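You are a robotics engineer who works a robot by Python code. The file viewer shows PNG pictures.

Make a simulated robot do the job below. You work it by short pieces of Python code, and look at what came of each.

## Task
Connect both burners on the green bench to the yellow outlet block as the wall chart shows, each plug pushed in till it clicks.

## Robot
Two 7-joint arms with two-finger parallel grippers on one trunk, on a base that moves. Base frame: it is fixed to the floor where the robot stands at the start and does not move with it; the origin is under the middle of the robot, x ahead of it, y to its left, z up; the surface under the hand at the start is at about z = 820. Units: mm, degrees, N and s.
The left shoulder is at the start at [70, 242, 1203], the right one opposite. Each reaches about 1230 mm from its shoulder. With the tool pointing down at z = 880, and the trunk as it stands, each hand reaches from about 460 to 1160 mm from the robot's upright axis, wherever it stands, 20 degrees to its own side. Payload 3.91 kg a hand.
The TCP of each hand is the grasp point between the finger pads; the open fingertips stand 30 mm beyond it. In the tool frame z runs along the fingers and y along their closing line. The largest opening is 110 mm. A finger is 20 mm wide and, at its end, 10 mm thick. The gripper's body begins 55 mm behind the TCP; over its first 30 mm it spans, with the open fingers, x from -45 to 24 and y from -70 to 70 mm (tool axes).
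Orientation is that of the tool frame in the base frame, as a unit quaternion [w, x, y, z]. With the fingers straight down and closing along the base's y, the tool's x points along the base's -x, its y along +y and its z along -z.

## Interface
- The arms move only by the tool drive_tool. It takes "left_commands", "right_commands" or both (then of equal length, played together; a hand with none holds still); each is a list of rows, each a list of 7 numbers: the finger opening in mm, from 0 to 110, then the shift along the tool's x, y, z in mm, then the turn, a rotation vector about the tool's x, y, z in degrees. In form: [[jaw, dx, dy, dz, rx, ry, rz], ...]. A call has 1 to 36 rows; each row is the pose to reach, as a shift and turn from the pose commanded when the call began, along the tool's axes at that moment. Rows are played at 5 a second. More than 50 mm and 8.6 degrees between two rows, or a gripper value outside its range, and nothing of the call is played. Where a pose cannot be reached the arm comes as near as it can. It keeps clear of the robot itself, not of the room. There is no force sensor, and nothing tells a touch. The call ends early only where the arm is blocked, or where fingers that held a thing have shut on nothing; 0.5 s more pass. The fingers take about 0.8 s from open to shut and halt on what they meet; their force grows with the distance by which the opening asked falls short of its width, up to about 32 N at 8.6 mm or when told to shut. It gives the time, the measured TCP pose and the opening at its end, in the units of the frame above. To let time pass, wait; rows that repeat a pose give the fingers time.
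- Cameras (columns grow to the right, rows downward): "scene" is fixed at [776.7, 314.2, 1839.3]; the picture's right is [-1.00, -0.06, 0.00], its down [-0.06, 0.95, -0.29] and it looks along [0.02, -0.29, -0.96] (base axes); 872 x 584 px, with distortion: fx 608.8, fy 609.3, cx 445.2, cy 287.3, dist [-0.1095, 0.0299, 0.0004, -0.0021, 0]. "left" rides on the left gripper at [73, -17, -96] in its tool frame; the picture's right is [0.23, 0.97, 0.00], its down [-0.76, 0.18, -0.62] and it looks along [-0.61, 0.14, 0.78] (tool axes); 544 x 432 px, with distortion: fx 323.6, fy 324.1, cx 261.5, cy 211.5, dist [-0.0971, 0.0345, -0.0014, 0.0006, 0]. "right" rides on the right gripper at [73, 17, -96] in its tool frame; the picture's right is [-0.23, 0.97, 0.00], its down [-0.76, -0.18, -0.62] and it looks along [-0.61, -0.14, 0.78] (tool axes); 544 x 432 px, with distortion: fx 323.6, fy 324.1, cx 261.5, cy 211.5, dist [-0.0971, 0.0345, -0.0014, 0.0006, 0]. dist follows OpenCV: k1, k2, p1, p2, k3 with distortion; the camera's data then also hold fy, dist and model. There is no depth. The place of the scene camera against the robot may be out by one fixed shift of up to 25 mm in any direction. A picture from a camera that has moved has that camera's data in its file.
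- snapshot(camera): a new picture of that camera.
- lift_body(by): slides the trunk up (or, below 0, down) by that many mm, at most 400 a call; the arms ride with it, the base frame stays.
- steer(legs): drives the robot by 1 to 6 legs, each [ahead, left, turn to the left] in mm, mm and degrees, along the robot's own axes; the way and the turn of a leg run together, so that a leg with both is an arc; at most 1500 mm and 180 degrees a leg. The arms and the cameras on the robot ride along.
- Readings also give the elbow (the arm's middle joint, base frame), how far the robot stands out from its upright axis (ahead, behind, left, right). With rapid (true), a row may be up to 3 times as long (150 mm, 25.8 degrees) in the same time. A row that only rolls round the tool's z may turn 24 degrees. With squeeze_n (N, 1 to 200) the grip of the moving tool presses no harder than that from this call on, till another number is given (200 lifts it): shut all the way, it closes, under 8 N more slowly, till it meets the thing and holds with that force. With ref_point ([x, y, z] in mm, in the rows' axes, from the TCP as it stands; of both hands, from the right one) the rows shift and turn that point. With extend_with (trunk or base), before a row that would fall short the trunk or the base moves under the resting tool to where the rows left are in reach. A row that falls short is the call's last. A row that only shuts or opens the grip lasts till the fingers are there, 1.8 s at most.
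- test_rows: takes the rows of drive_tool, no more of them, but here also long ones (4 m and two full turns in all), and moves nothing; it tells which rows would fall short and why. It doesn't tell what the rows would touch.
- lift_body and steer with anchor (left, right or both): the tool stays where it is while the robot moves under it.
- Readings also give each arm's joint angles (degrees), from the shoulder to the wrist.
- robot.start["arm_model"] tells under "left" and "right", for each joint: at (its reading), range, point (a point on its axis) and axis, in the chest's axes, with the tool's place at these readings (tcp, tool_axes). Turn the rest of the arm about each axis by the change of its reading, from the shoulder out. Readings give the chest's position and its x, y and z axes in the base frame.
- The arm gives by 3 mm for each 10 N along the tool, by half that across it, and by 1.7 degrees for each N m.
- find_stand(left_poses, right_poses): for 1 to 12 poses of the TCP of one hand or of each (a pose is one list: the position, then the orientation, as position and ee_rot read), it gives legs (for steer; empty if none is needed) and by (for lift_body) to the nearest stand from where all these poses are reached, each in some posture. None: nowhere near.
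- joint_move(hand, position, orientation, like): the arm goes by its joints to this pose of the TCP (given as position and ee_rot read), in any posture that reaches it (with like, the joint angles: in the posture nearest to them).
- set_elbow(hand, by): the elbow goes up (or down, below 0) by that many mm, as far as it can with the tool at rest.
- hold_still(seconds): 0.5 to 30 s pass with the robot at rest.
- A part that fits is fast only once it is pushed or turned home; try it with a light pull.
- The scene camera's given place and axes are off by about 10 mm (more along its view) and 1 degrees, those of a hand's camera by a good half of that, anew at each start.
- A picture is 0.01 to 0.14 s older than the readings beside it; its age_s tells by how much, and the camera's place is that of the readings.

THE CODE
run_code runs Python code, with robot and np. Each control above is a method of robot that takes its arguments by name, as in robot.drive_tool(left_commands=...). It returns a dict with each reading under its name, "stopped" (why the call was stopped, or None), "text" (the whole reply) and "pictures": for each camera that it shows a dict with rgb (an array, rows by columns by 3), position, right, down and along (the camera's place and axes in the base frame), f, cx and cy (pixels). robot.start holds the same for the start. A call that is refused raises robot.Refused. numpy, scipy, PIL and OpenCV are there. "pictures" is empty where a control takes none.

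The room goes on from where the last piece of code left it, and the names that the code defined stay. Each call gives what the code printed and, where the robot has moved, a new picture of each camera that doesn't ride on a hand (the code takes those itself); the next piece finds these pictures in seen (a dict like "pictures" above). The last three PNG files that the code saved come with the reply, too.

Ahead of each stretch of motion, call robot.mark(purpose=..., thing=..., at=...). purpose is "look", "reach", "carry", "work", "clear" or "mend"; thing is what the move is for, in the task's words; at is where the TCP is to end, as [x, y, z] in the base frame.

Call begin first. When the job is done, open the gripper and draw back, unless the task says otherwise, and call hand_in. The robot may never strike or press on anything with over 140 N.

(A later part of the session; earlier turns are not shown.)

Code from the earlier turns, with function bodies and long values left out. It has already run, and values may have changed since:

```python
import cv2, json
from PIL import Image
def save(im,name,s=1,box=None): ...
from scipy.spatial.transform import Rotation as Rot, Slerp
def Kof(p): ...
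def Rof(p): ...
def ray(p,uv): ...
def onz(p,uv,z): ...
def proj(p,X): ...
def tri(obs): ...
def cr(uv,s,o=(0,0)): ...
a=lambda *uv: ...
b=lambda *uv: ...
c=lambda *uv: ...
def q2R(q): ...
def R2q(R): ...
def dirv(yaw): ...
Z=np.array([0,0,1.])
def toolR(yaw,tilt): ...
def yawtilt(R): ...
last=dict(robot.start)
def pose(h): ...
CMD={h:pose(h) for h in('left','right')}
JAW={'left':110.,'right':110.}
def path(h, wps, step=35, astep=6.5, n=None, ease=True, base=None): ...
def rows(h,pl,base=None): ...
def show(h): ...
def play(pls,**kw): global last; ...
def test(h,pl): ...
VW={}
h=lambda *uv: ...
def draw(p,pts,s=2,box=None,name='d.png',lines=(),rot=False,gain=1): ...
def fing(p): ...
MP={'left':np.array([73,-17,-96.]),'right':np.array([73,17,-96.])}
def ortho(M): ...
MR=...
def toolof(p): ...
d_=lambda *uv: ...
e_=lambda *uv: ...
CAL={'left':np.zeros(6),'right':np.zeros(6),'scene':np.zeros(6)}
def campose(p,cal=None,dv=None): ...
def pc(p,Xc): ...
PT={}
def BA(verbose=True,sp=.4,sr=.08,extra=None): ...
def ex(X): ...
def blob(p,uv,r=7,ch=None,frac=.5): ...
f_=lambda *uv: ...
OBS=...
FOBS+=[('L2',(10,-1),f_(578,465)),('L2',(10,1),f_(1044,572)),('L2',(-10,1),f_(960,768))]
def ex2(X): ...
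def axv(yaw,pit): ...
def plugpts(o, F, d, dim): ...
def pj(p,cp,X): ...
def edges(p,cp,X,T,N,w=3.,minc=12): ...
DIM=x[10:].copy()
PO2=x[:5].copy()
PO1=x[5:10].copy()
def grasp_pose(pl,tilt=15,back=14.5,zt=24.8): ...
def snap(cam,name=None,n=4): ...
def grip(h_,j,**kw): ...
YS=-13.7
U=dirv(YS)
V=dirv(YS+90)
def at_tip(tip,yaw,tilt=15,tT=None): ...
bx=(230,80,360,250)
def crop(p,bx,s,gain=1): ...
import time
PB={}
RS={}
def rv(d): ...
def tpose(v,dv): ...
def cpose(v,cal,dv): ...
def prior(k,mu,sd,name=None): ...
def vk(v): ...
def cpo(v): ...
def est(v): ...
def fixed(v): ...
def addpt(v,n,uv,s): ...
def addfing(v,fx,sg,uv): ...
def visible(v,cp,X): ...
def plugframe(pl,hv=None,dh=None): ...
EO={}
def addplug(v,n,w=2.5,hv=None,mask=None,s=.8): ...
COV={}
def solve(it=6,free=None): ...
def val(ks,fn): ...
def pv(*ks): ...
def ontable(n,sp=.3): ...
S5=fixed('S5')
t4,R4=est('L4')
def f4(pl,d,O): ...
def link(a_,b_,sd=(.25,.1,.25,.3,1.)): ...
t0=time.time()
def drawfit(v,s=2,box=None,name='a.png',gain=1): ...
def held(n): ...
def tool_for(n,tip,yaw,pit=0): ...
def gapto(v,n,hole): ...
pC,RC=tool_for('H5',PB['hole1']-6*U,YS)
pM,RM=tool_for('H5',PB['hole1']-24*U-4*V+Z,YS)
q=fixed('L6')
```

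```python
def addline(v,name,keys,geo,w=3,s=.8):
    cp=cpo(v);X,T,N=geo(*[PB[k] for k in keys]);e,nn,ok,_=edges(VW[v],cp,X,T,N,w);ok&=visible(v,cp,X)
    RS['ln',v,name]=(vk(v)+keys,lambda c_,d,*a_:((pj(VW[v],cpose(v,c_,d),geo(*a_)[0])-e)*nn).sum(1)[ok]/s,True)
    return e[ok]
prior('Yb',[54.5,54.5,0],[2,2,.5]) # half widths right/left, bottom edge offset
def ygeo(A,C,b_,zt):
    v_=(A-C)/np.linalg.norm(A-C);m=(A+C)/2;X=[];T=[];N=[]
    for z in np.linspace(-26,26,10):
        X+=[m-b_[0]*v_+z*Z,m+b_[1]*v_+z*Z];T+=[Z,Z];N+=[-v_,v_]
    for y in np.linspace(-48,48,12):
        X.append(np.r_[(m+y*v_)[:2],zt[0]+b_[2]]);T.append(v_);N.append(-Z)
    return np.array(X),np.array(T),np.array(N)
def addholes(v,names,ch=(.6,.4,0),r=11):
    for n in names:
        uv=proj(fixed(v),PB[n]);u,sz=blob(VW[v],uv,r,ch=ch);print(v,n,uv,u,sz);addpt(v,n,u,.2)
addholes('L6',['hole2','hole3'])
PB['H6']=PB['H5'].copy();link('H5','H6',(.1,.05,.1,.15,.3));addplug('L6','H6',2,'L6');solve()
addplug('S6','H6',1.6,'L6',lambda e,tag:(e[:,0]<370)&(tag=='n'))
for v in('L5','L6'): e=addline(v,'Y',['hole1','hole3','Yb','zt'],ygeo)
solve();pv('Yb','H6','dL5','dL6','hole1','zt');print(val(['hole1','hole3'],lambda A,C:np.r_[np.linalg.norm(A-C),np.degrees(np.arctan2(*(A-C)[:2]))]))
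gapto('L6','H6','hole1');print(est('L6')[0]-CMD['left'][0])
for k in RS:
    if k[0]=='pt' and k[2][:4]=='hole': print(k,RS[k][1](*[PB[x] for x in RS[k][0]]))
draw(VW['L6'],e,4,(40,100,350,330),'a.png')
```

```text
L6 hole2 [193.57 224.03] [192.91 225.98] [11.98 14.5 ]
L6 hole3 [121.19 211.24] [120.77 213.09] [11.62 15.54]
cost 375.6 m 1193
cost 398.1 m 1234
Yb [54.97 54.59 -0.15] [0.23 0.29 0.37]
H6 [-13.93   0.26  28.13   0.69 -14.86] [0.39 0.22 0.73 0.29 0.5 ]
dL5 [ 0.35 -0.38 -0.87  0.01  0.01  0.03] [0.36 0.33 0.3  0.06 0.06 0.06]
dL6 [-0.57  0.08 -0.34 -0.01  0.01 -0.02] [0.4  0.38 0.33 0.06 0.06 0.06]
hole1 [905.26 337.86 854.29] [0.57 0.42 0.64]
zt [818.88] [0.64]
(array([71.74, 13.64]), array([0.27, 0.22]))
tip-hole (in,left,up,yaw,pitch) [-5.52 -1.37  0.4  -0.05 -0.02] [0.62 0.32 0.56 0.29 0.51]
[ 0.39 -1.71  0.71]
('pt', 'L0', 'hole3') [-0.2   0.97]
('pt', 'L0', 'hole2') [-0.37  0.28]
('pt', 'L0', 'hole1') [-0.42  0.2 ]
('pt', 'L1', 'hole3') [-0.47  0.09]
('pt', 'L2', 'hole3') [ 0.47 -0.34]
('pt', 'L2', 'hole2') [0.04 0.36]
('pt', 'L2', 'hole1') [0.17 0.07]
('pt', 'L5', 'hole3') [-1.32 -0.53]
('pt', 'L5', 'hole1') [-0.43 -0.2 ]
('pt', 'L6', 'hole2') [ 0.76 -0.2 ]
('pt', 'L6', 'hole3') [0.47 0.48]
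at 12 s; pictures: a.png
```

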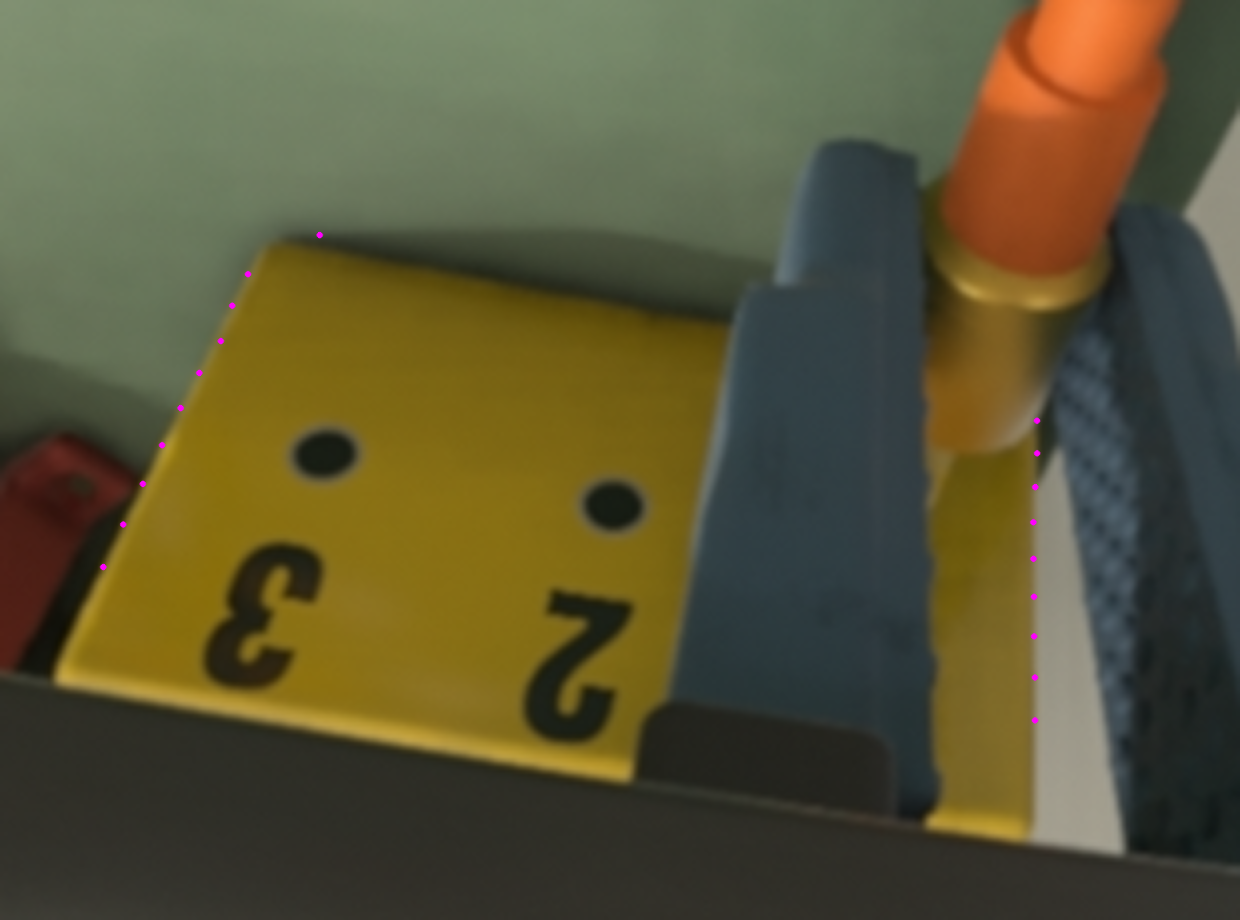

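```python
def nudge(h_,du,dv=0,dz=0,n=1,jaw=None,**kw):
    p0,R=CMD[h_];d=du*U+dv*V+dz*Z;j=JAW[h_] if jaw is None else jaw
    return play({h_:[(p0+d*(i+1)/n,R,j) for i in range(n)]},**kw)
def lookY(i,prev,sd=(.1,.05,.1,.15,.3),holes=('hole2','hole3'),tgt='hole1'):
    v='L%d'%i;n='H%d'%i;snap('left',v);snap('scene','S%d'%i)
    addholes(v,holes);PB[n]=PB['H%d'%prev].copy();link('H%d'%prev,n,sd);addplug(v,n,3,v);solve()
    addplug(v,n,2,v);addline(v,'Y',['hole1','hole3','Yb','zt'],ygeo);solve();pv(n)
    print('est-cmd',est(v)[0]-CMD['left'][0]);return gapto(v,n,tgt)
robot.mark(purpose='work',thing='push the orange hose plug into outlet 1',at=list(map(float,tool_for('H6',PB['hole1']+29*U,YS)[0])))
nudge('left',3.5,1.4,-.4)
lookY(7,6)
```

```text
left pos [853.5 351.8 878.8] yaw/tilt/roll [-14.36  14.82   0.01] gap 17.8 meas-cmd [-0.21 -0.27  1.59] joints [69.6, 54.5, -76.2, 96.7, 70.8, -74.8, 27.5] t 12.0
L7 cam-derived [853.13 351.81 878.17] mean-cmd [-0.39 -0.26  1.27] [-14.44  14.85   0.01]
L7 hole2 [188.16 222.06] [189.68 223.62] [12.01 14.95]
L7 hole3 [115.09 209.04] [116.45 210.53] [11.8 15.8]
cost 419.2 m 1287
cost 418.6 m 1303
H7 [-14.     0.27  28.23   0.69 -14.85] [0.38 0.21 0.7  0.28 0.48]
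est-cmd [-0.66 -0.85  0.79]
tip-hole (in,left,up,yaw,pitch) [-3.3   0.3  -0.07 -0.08 -0.01] [0.6  0.3  0.53 0.28 0.49]
at 13 s; pictures: scene
```

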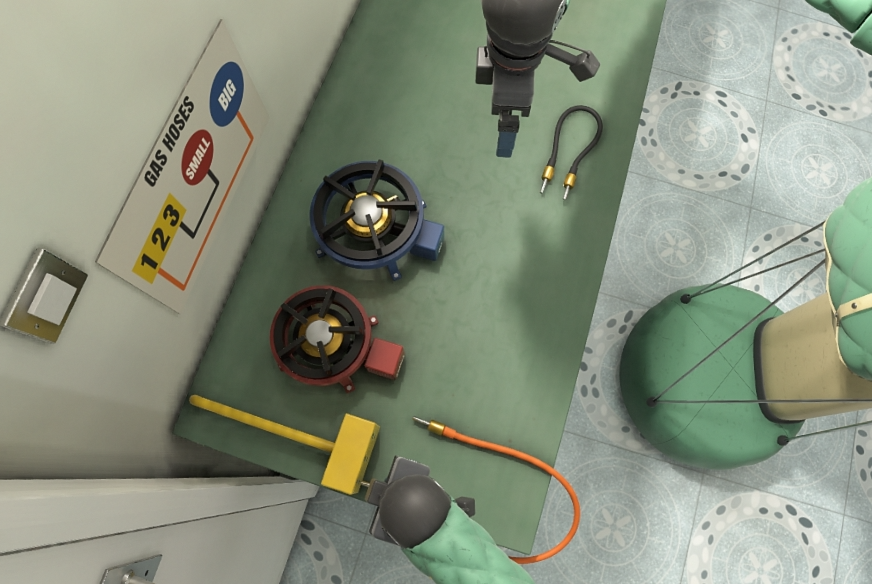

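```python
nudge('left',8.5,-.2,0,n=3)
lookY(8,7,sd=(1,.3,1,.5,2))
drawfit('L8',4,(40,100,350,330))
```

```text
left pos [861.7 349.  876.7] yaw/tilt/roll [-14.48  14.71   0.02] gap 17.8 meas-cmd [-0.22 -0.86 -0.51] joints [69.8, 53.7, -76.0, 95.4, 71.0, -74.9, 26.9] t 13.5
L8 cam-derived [862.35 348.82 876.78] mean-cmd [ 0.11 -0.96 -0.47] [-14.56  14.77   0.01]
L8 hole2 [190.24 215.22] [189.81 214.22] [12.35 15.72]
L8 hole3 [113.19 201.44] [113.17 200.38] [11.86 16.49]
cost 442.4 m 1356
cost 442.6 m 1373
H8 [-14.15   0.27  28.4    0.57 -14.82] [0.53 0.28 0.84 0.39 0.7 ]
est-cmd [-0.12 -0.65  0.17]
tip-hole (in,left,up,yaw,pitch) [ 5.95  0.35 -0.83 -0.31 -0.04] [0.73 0.42 0.71 0.38 0.7 ]
at 14 s; pictures: scene, a.png
```

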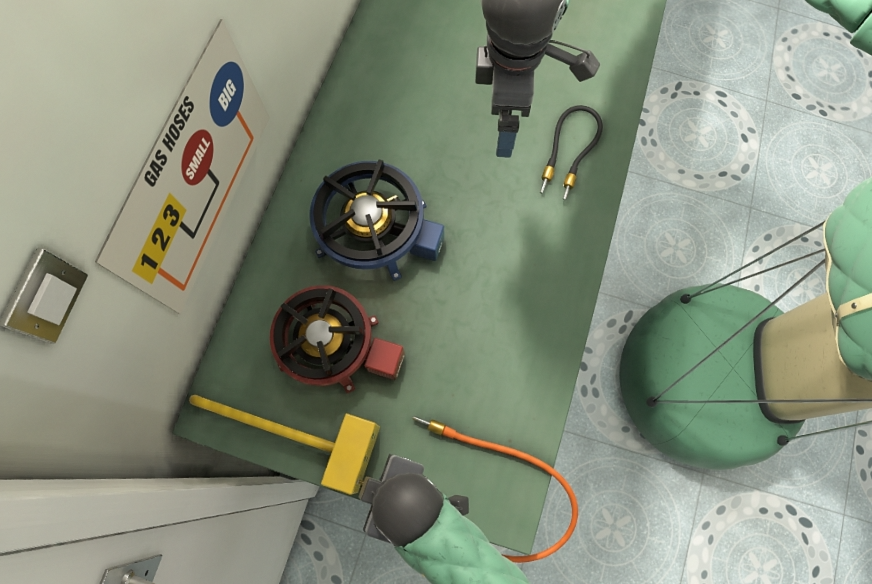

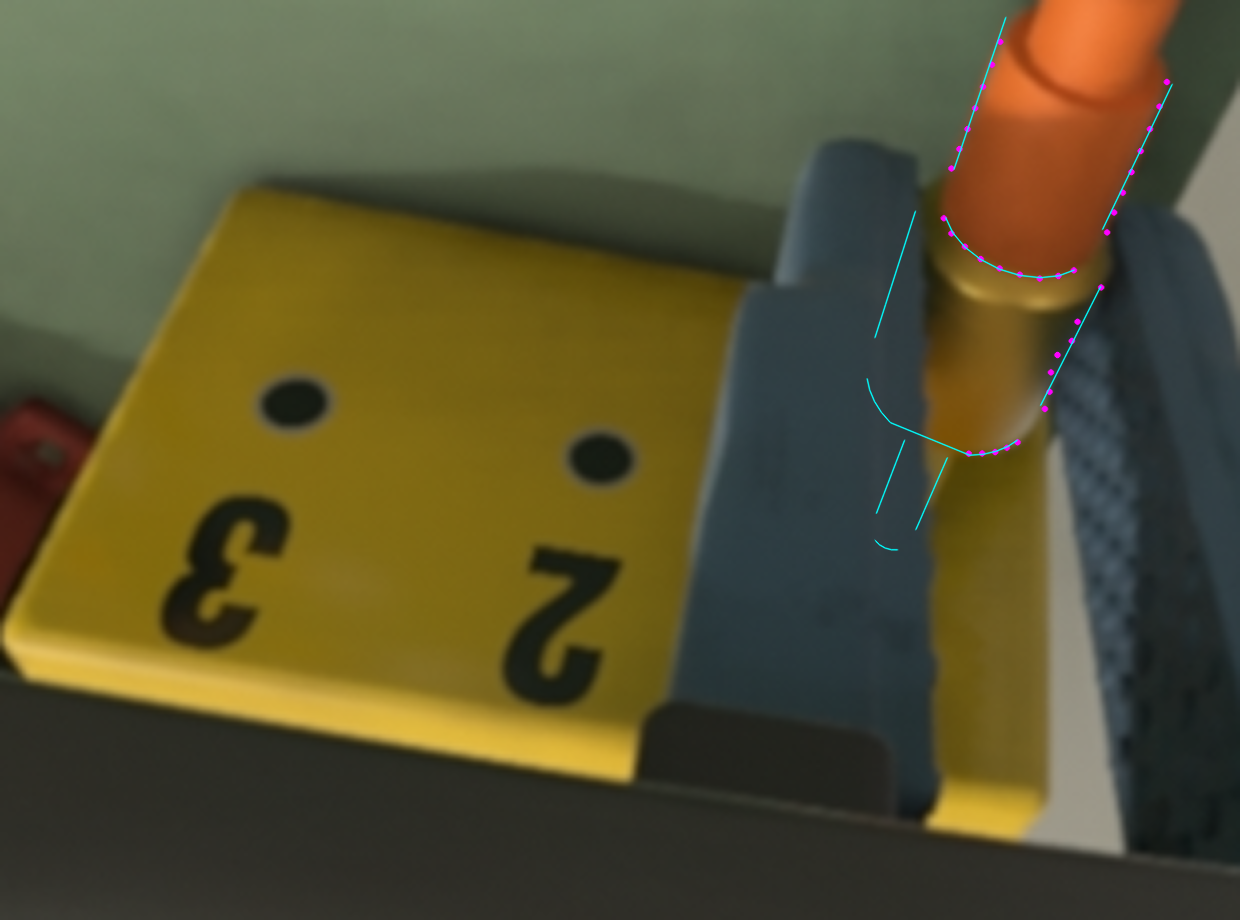

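```python
nudge('left',18,-.1,.6,n=5)
lookY(9,8,sd=(2,.3,1,.5,2))
drawfit('L9',4,(20,80,350,330))
```

```text
left pos [876.6 346.4 878.1] yaw/tilt/roll [-14.5   14.16  -0.17] gap 17.3 meas-cmd [-2.78  0.9   0.29] joints [70.2, 51.9, -75.9, 92.8, 71.4, -75.8, 25.8] t 14.9
L9 cam-derived [875.36 345.02 878.58] mean-cmd [-3.41  0.21  0.53] [-14.51  14.11  -0.14]
L9 hole2 [191.44 194.07] [190.58 196.37] [12.66 16.66]
L9 hole3 [108.93 178.79] [108.13 181.08] [12.16 17.78]
cost 466.8 m 1426
cost 464.3 m 1436
H9 [-14.     0.28  28.23   0.44 -14.87] [0.58 0.3  0.9  0.41 0.72]
est-cmd [-4.14  0.57  0.11]
tip-hole (in,left,up,yaw,pitch) [19.05  0.47 -0.96 -0.39 -0.78] [0.79 0.45 0.76 0.4  0.72]
at 15 s; pictures: scene, a.png
```

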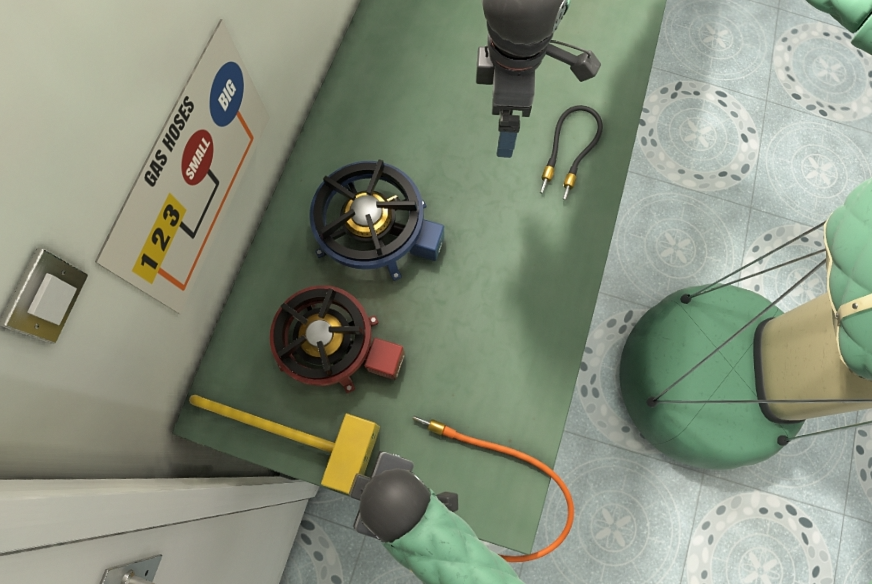

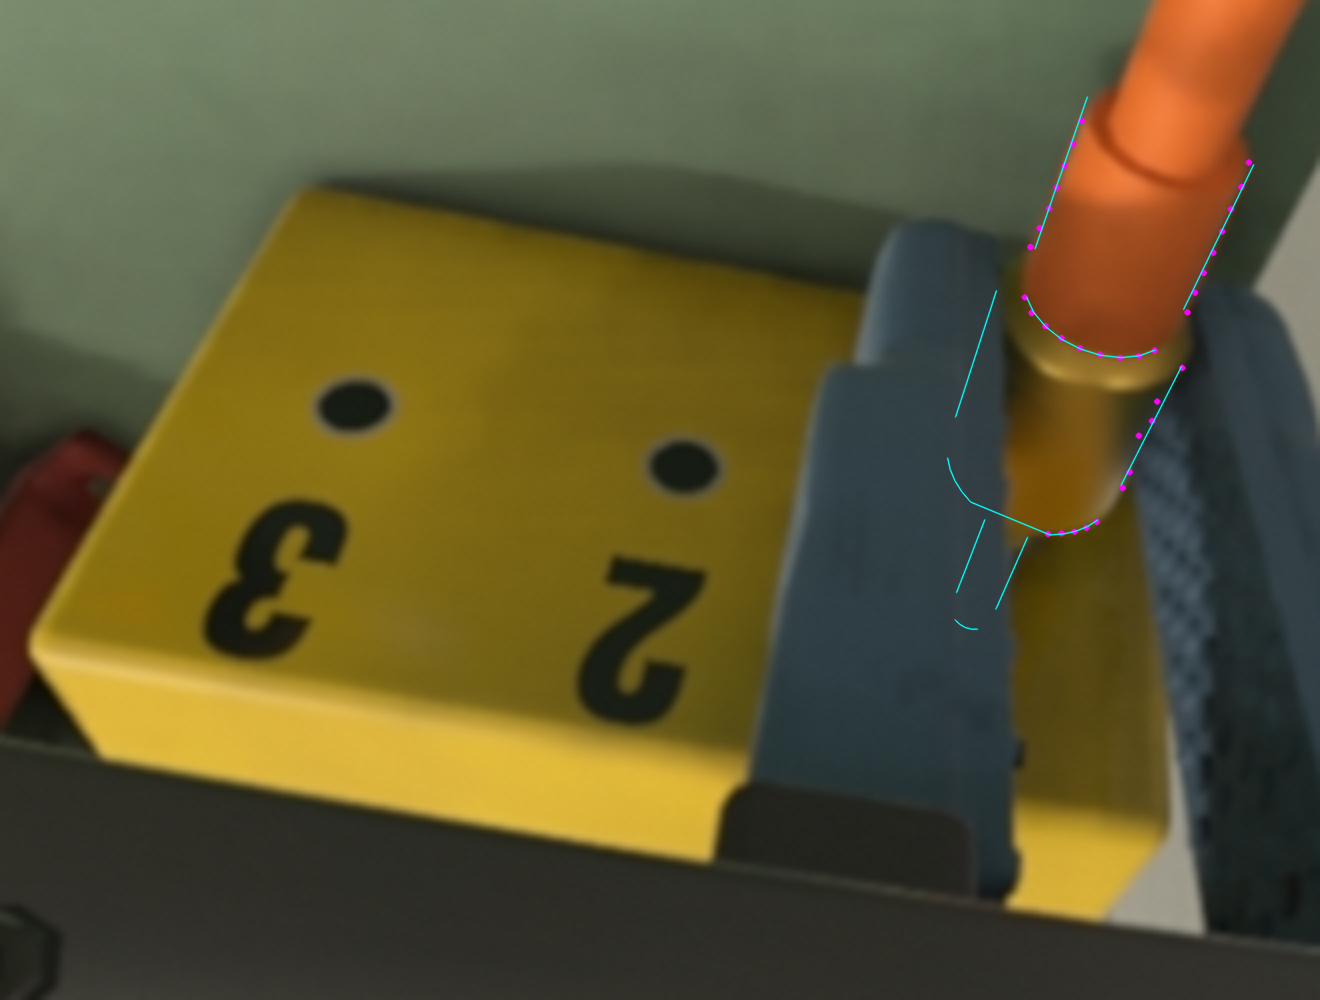

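```python
print(last['chest position'],last['right_position'],last['robot x, y, heading'])
nudge('left',4,0,0,n=2)
print(last['chest position'],last['right_position'],last['robot x, y, heading'])
lookY(10,9,sd=(3,.3,1,.5,2))
drawfit('L10',4,(20,80,350,330))
```

```text
[11.0, 2.0, 1201.9] [720.8, -160.7, 1139.8] [0.5, -0.1, -0.1]
left pos [881.3 344.3 877.8] yaw/tilt/roll [-14.46  14.23   0.18] gap 17.3 meas-cmd [-1.97 -0.26 -0.01] joints [70.3, 51.4, -75.9, 92.1, 71.1, -75.7, 25.8] t 15.5
[11.1, 1.6, 1202.8] [722.0, -161.4, 1138.9] [0.6, -0.1, -0.1]
L10 cam-derived [882.21 344.05 877.33] mean-cmd [-1.51 -0.38 -0.25] [-14.47  14.28   0.18]
L10 hole2 [191.36 187.06] [191.25 187.58] [12.83 17.1 ]
L10 hole3 [105.5  171.33] [105.75 171.84] [12.28 18.3 ]
cost 483.6 m 1488
cost 489.1 m 1499
H10 [-14.11   0.11  28.21   0.05 -14.62] [0.59 0.31 0.92 0.41 0.73]
est-cmd [-2.   -0.22 -0.05]
tip-hole (in,left,up,yaw,pitch) [25.44  0.02 -0.8  -0.74 -0.34] [0.8  0.46 0.77 0.4  0.73]
at 16 s; pictures: scene, a.png
```

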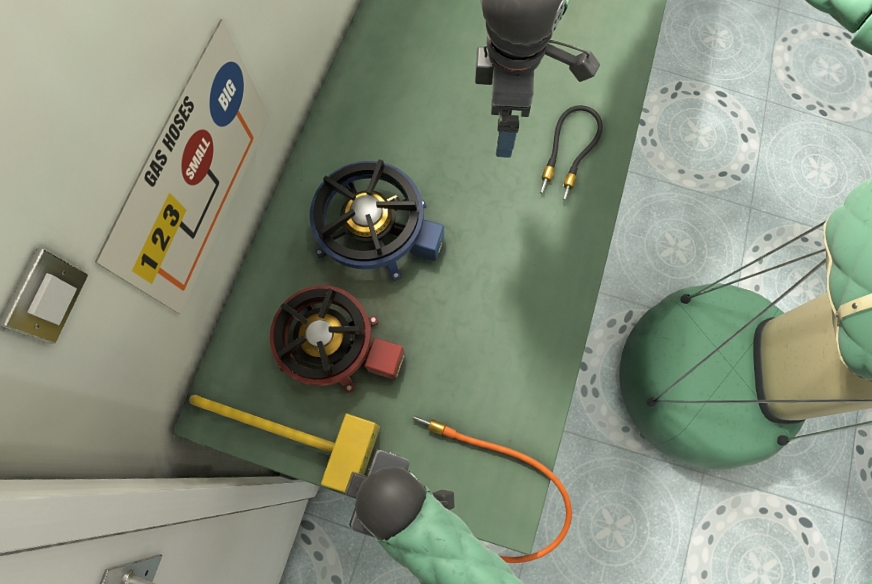

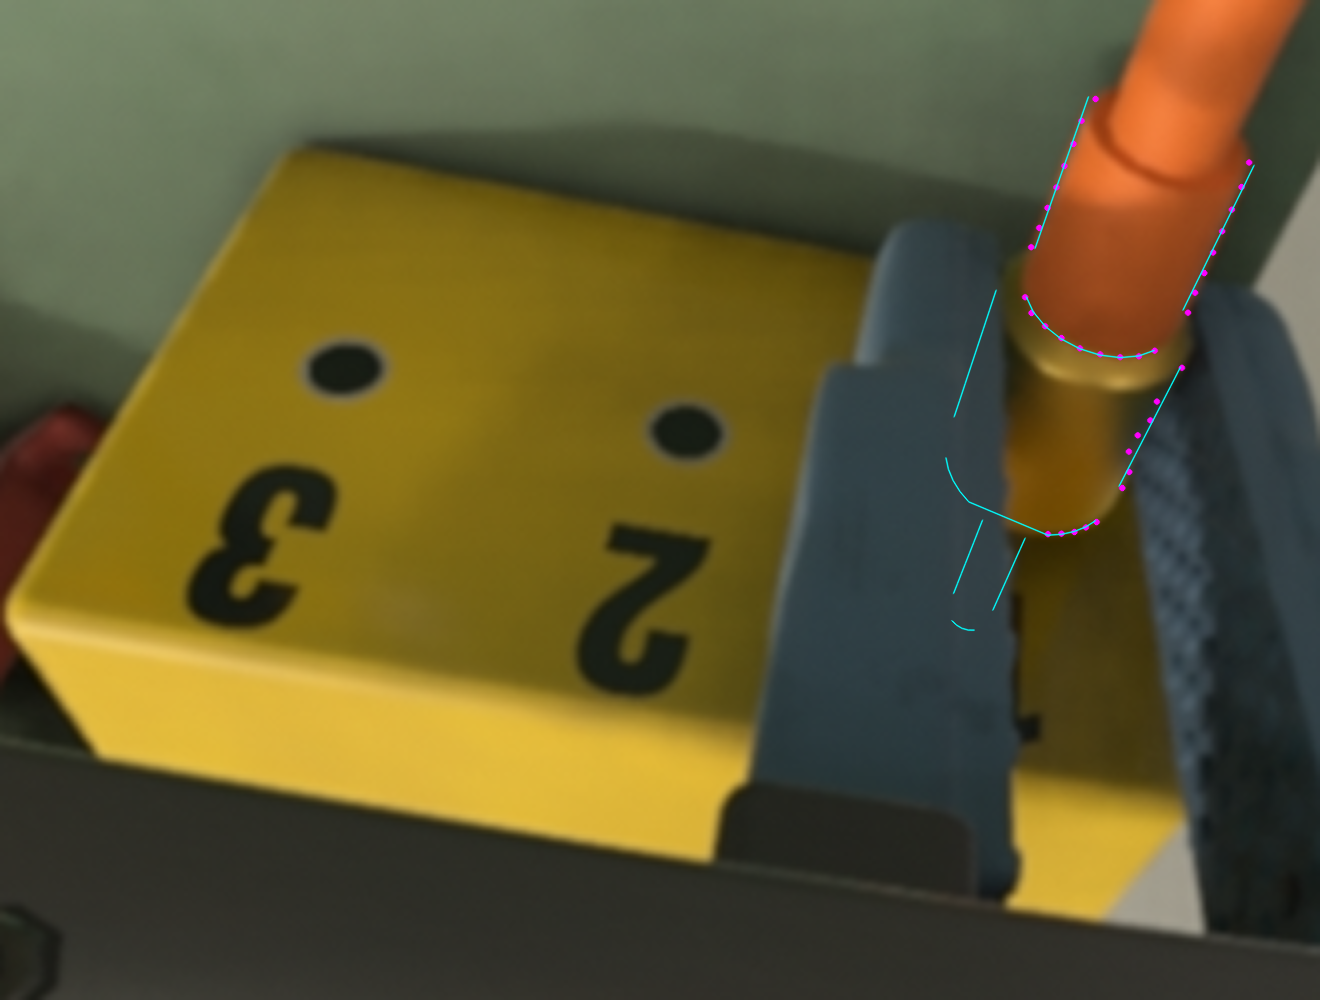

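```python
nudge('left',5,0,0,n=2)
lookY(11,10,sd=(3,.3,1,.5,2))
drawfit('L11',4,(20,80,350,330))
```

```text
left pos [885.4 342.5 876.6] yaw/tilt/roll [-14.44  14.21   0.3 ] gap 17.3 meas-cmd [-2.73 -0.87 -1.21] joints [70.4, 51.0, -75.9, 91.5, 71.1, -75.8, 25.5] t 16.2
L11 cam-derived [885.56 343.13 877.38] mean-cmd [-2.65 -0.56 -0.82] [-14.41  14.17   0.25]
L11 hole2 [192.35 182.33] [191.79 181.3 ] [12.67 17.54]
L11 hole3 [104.28 166.12] [104.13 164.98] [12.28 18.87]
cost 512.2 m 1552
cost 518.3 m 1562
H11 [-14.09   0.01  28.1   -0.14 -14.48] [0.6  0.32 0.92 0.41 0.73]
est-cmd [-2.86 -0.2  -0.14]
tip-hole (in,left,up,yaw,pitch) [29.54 -0.23 -0.78 -0.86 -0.3 ] [0.8  0.47 0.77 0.4  0.73]
at 16 s; pictures: scene, a.png
```

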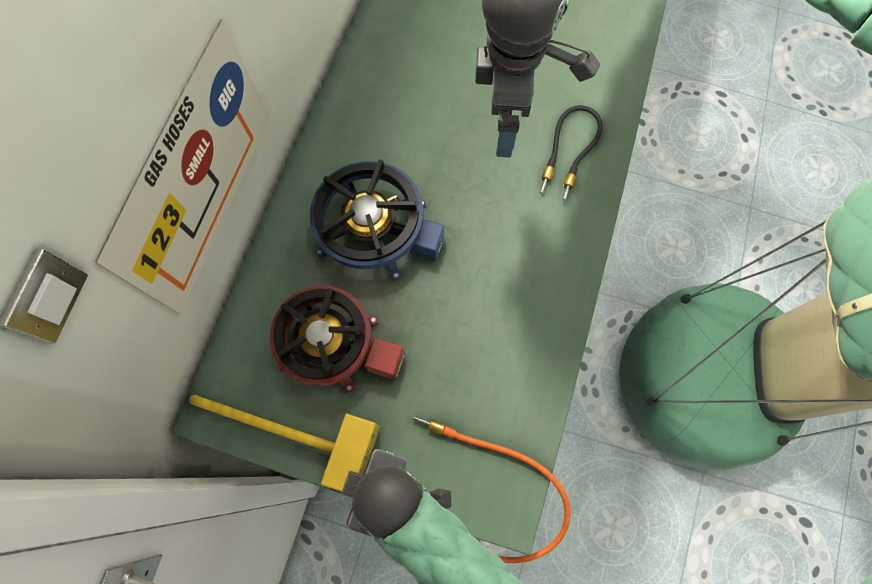

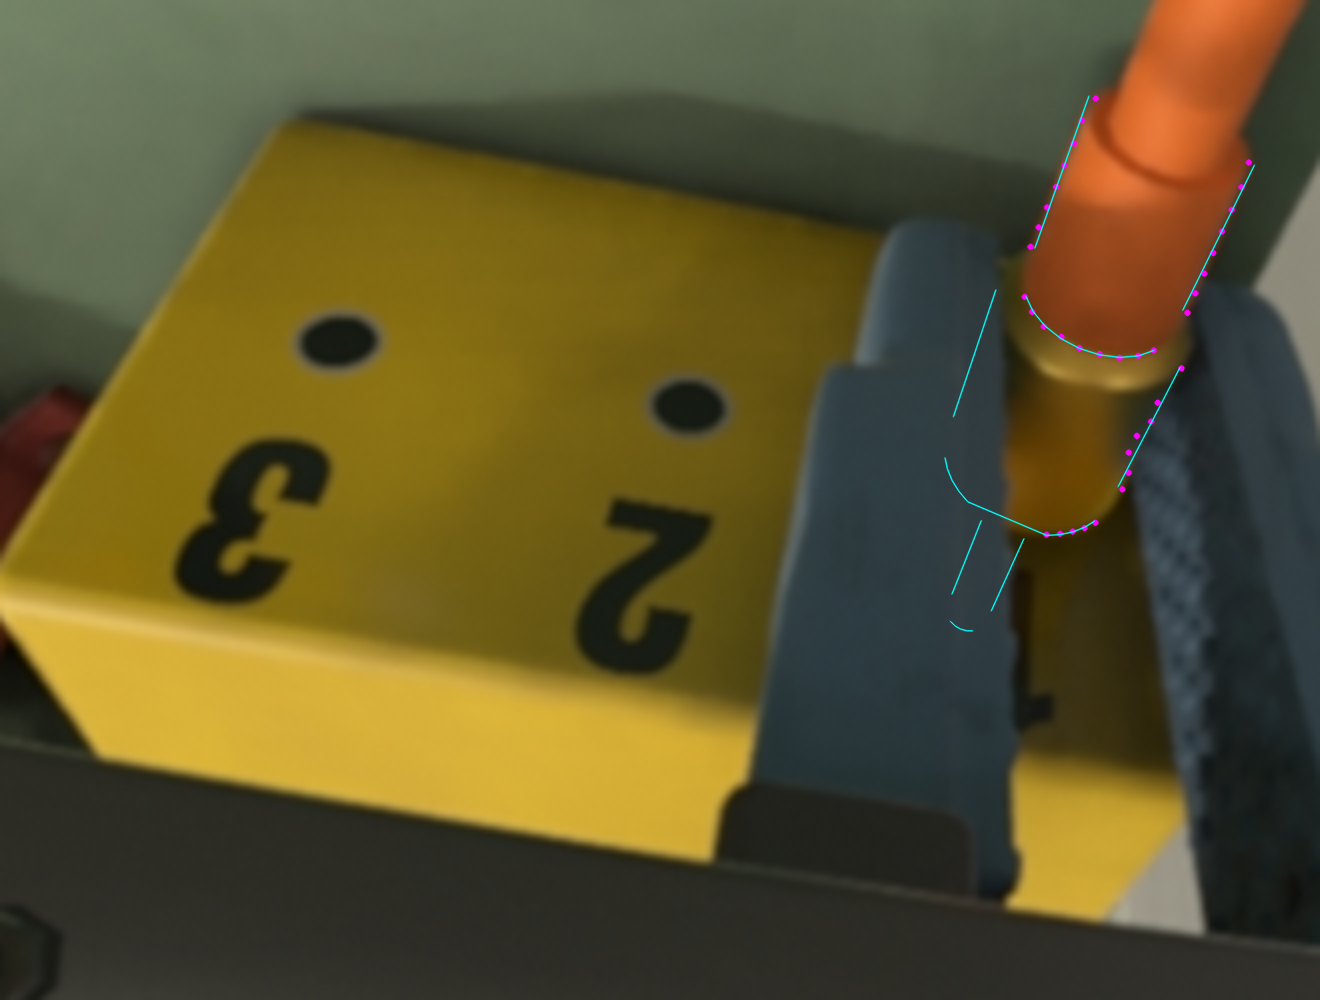

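```python
nudge('left',4,0,0,n=2)
lookY(12,11,sd=(3,.1,.3,.2,.5))
```

```text
left pos [885.6 342.5 876.7] yaw/tilt/roll [-14.45  13.99   0.15] gap 17.6 meas-cmd [-6.41  0.07 -1.11] joints [70.4, 50.7, -75.8, 91.0, 71.3, -76.0, 25.3] t 16.8
L12 cam-derived [884.77 343.31 877.29] mean-cmd [-6.83  0.48 -0.82] [-14.36  13.92   0.1 ]
L12 hole2 [192.27 182.77] [191.85 180.66] [12.74 17.58]
L12 hole3 [104.5  166.39] [104.12 164.24] [12.32 18.82]
cost 538.5 m 1614
cost 542.5 m 1625
H12 [-14.12  -0.02  28.12  -0.23 -14.37] [0.54 0.28 0.85 0.36 0.62]
est-cmd [-6.5   0.7  -0.12]
tip-hole (in,left,up,yaw,pitch) [29.8  -0.25 -0.87 -0.89 -0.44] [0.72 0.41 0.69 0.35 0.62]
at 17 s; pictures: scene
```

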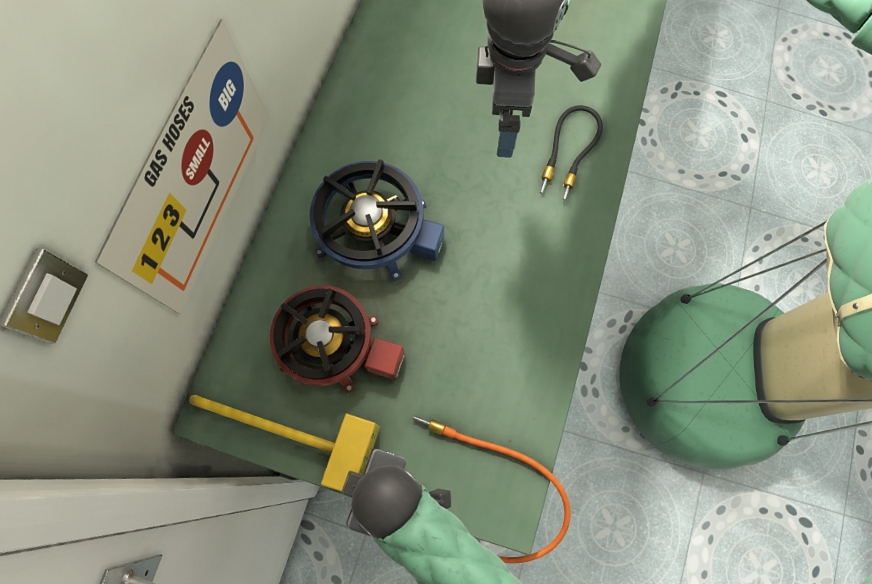

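```python
robot.mark(purpose='work',thing='light pull on the plug in outlet 1',at=list(map(float,est('L12')[0])))
nudge('left',-9,0,0,n=3)
lookY(13,12,sd=(3,.1,.3,.2,.5))
```

```text
left pos [885.3 342.5 876.1] yaw/tilt/roll [-14.21  14.78   0.34] gap 17.5 meas-cmd [ 2.03 -2.06 -1.71] joints [70.1, 51.4, -75.6, 92.2, 70.5, -75.4, 26.0] t 17.7
L13 cam-derived [885.49 343.31 876.91] mean-cmd [ 2.13 -1.65 -1.31] [-14.3   14.84   0.37]
L13 hole2 [191.72 182.03] [191.71 181.22] [12.79 17.61]
L13 hole3 [103.33 165.77] [103.7  164.87] [12.42 18.88]
cost 559.4 m 1677
cost 570.3 m 1692
H13 [-14.05  -0.02  28.03  -0.29 -14.18] [0.5  0.26 0.82 0.33 0.59]
est-cmd [ 1.9  -1.49 -0.73]
tip-hole (in,left,up,yaw,pitch) [29.72 -0.25 -0.46 -0.88  0.65] [0.69 0.38 0.65 0.33 0.59]
at 18 s; pictures: scene
```

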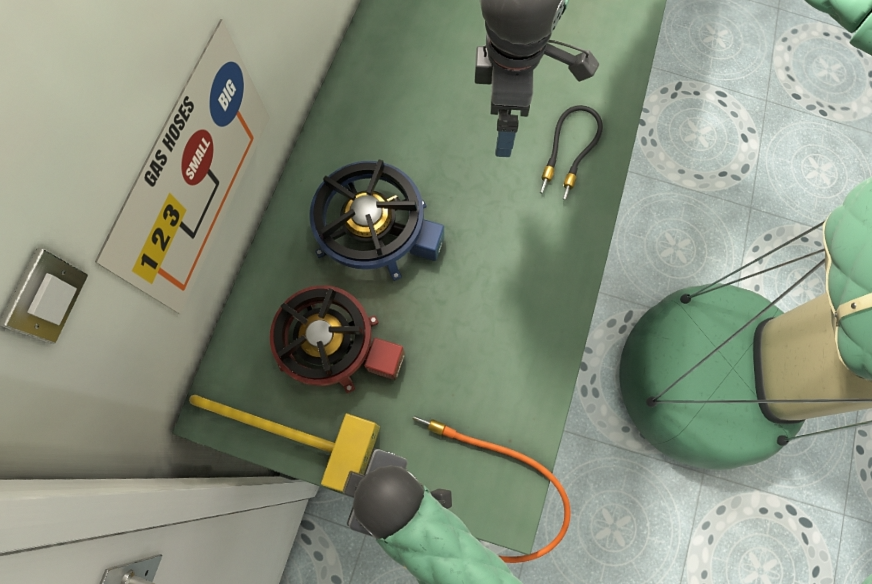

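```python
park=np.array([730,440,1000.])
robot.mark(purpose='clear',thing='orange hose plug in outlet 1',at=list(park))
p0,Rc=CMD['left'];p1=p0+2*U-.8*V
pl=[(p1,Rc,25),(p1,Rc,36)]
JAW['left']=36
pl+=path('left',[(p1-Rc[:,2]*45-5*U,Rc,36),(park,toolR(0,15),36)],base=(p1,Rc))
play({'left':pl})
snap('scene','S14');snap('left','L14')
Image.fromarray(crop(VW['S14'],(320,400,470,510),8,1.)).save('c.png');save(VW['L14']['rgb'],'l.png',2)
```

```text
left pos [ 729.4  439.7 1000.4] yaw/tilt/roll [-0.34 15.4   0.05] gap 35.6 meas-cmd [-0.6 -0.3  0.4] joints [73.3, 71.0, -71.5, 114.0, 75.5, -82.9, 41.8] t 20.6
L14 cam-derived [ 730.78  439.4  1000.08] mean-cmd [ 0.09 -0.45  0.24] [-0.34 15.37  0.13]
at 21 s; pictures: scene, c.png, l.png
```

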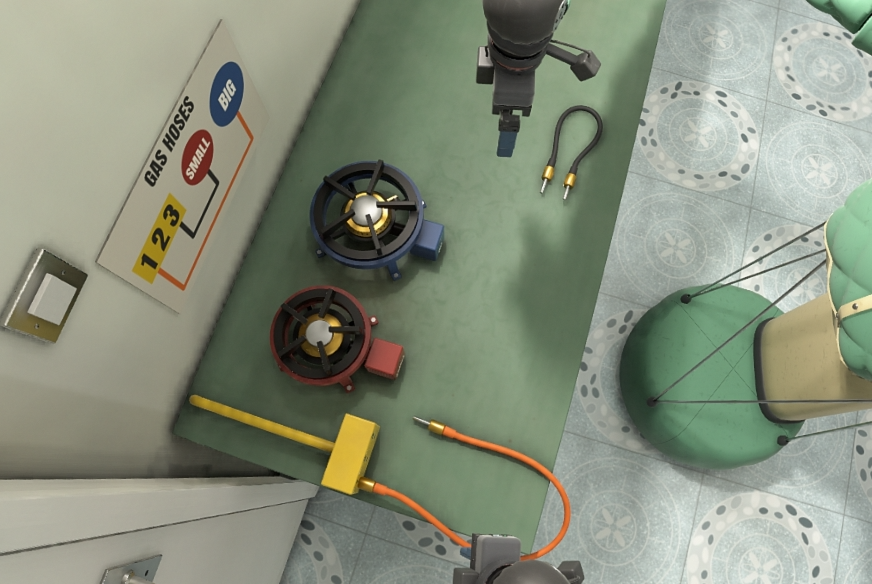

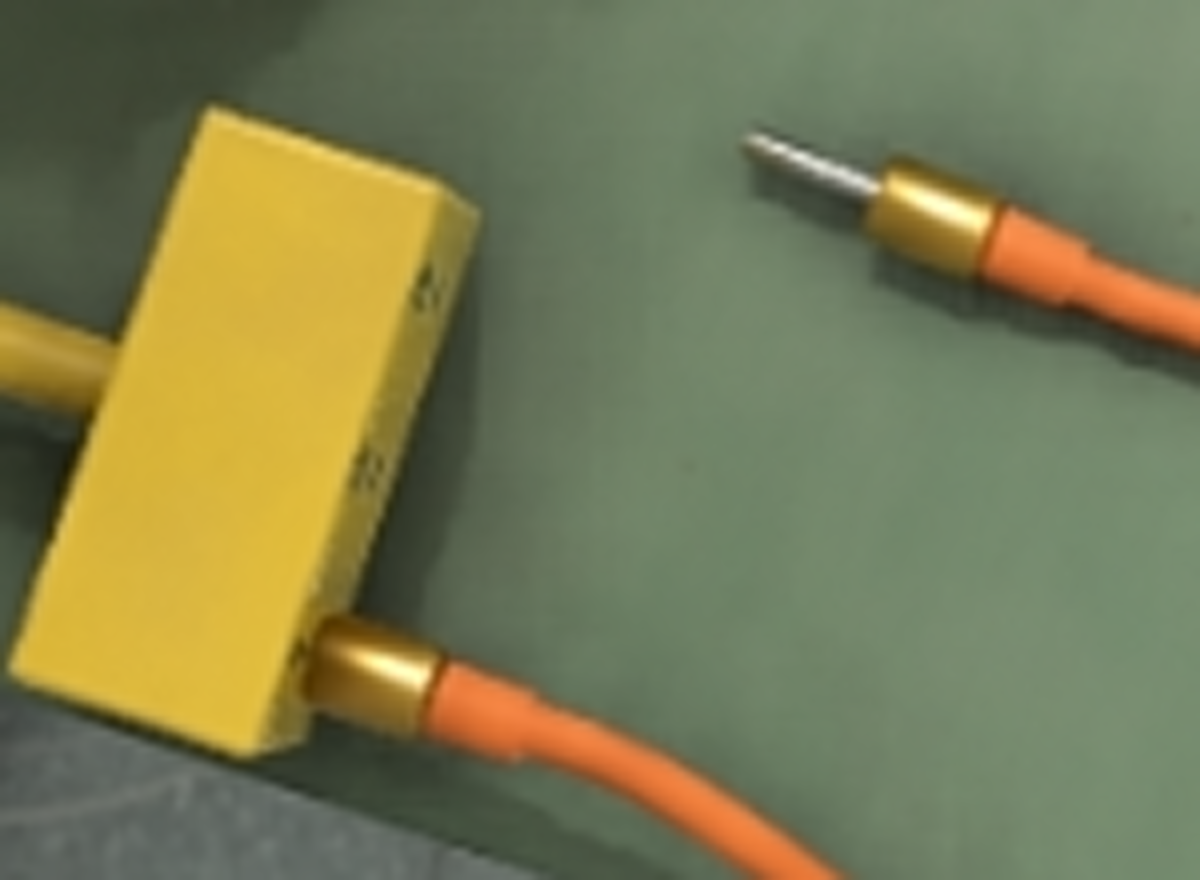

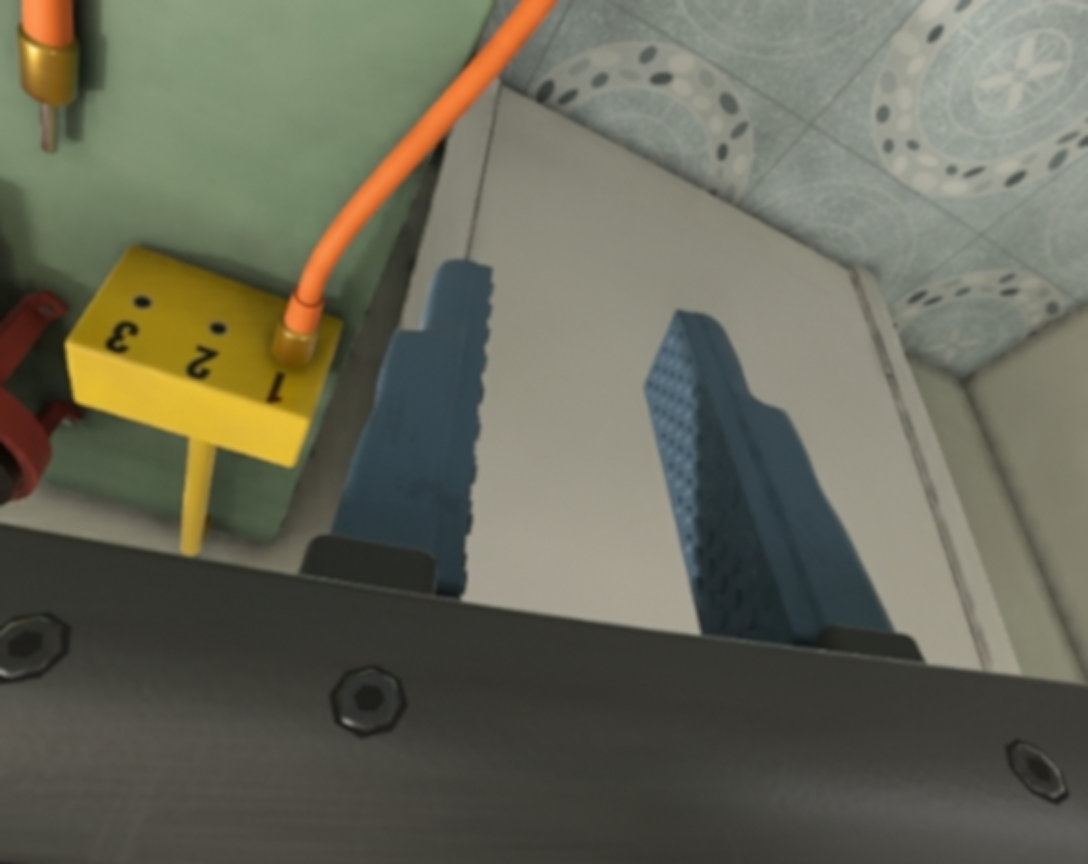

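```python
q=fixed('S14');F=onz(q,cr((880,192),8,(320,400)),828.2);Tp=onz(q,cr((745,140),8,(320,400)),828.2)
PB['O1c']=np.r_[F,np.degrees(np.arctan2(*(Tp-F)[1::-1])),0];ontable('O1c',1.5)
addholes('L14',['hole2','hole3'],r=7);solve()
for w in(3,2): addplug('L14','O1c',w);addplug('S14','O1c',1.6);solve()
pv('O1c','zt','cleft','cright')
for k,(A,B) in dict(holeB=('Btop_fl','Btop_fr'),holeR=('Rbot_fl','Rtop_fr')).items():
    PB[k]=np.r_[((PB[A]+PB[B])/2)[:2],854.2];print(k,PB[k],proj(fixed('R0'),PB[k]))
print(e_(272,222),e_(1288,262))
tg,Rg=grasp_pose(PB['O1c']);print(tg)
def preview(cam,t,R,gap,names):
    VW['tmp']=dict(VW['R0' if cam=='right' else 'L0'],T=(np.array(t,float),R),gap=gap);cp=cpo('tmp');X=np.array([PB[n][:3] for n in names])
    for n,uv,ok in zip(names,pj(VW['tmp'],cp,X),visible('tmp',cp,X)): print('  ',n,uv,ok)
    del PB['dtmp'],RS['prior','dtmp']
for t in ([720,20,1010],[725,50,1000],[730,80,990]):
    print(t);preview('right',t,toolR(-10,10),70,['holeB','holeR','hole3','O1c'])
```

```text
L14 hole2 [107.51 163.59] [108.62 163.75] [5.14 7.32]
L14 hole3 [ 69.52 150.45] [ 70.7 150.6] [5.19 7.77]
cost 572.4 m 1704
cost 635.4 m 1832
cost 637.5 m 1832
O1c [803.38 239.75 828.17 -19.14   0.6 ] [0.36 0.34 0.59 0.31 0.53]
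zt [818.82] [0.58]
cleft [-10.59  -7.25  11.76   0.47   0.12  -0.28] [0.28 0.24 0.61 0.07 0.08 0.1 ]
cright [ 1.73 -1.69 -0.11  0.29  0.48 -0.11] [0.96 1.21 0.83 0.39 0.34 0.24]
holeB [807.77 -70.19 854.2 ] [355.09 107.62]
holeR [862.35 145.33 854.2 ] [527.43 115.57]
[354.92 106.58] [524.25 113.25]
[783.62 246.61 852.12]
[720, 20, 1010]
   holeB [208.45 174.15] True
   holeR [442.44 142.52] True
   hole3 [580.1  120.57] True
   O1c [549.81  29.13] True
[725, 50, 1000]
   holeB [177.96 187.37] False
   holeR [413.42 155.53] True
   hole3 [551.74 133.79] True
   O1c [516.79  43.04] True
[730, 80, 990]
   holeB [147.49 200.7 ] False
   holeR [383.31 169.02] False
   hole3 [523.3  147.18] True
   O1c [483.63  56.79] True
at 21 s; pictures: none, as the robot has not moved
```

```python
robot.mark(purpose='reach',thing='other plug of the orange hose',at=list(map(float,tg)))
CMD['right']=pose('right')
play({'right':path('right',[(np.array([725,28,1005.]),toolR(-10,10),70)],step=36)})
p=snap('right','R1');q=fixed('R1')
draw(q,proj(q,[PB[k] for k in PB if k[0] in 'BR' or k in('holeB','holeR','redfoot','redfoot2')]),2.5,lines=fing(q),name='r.png',gain=1.3)
```

```text
right pos [ 725.6   27.5 1006. ] yaw/tilt/roll [-10.02   9.9    0.06] gap 69.9 meas-cmd [ 0.6 -0.5  1. ] joints [83.5, 27.0, -82.7, 108.4, -104.6, 95.5, -90.2] t 23.4
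R1 cam-derived [ 725.58   27.86 1004.27] mean-cmd [ 0.59 -0.32  0.14] [-10.     9.88   0.07]
at 23 s; pictures: scene, r.png
```

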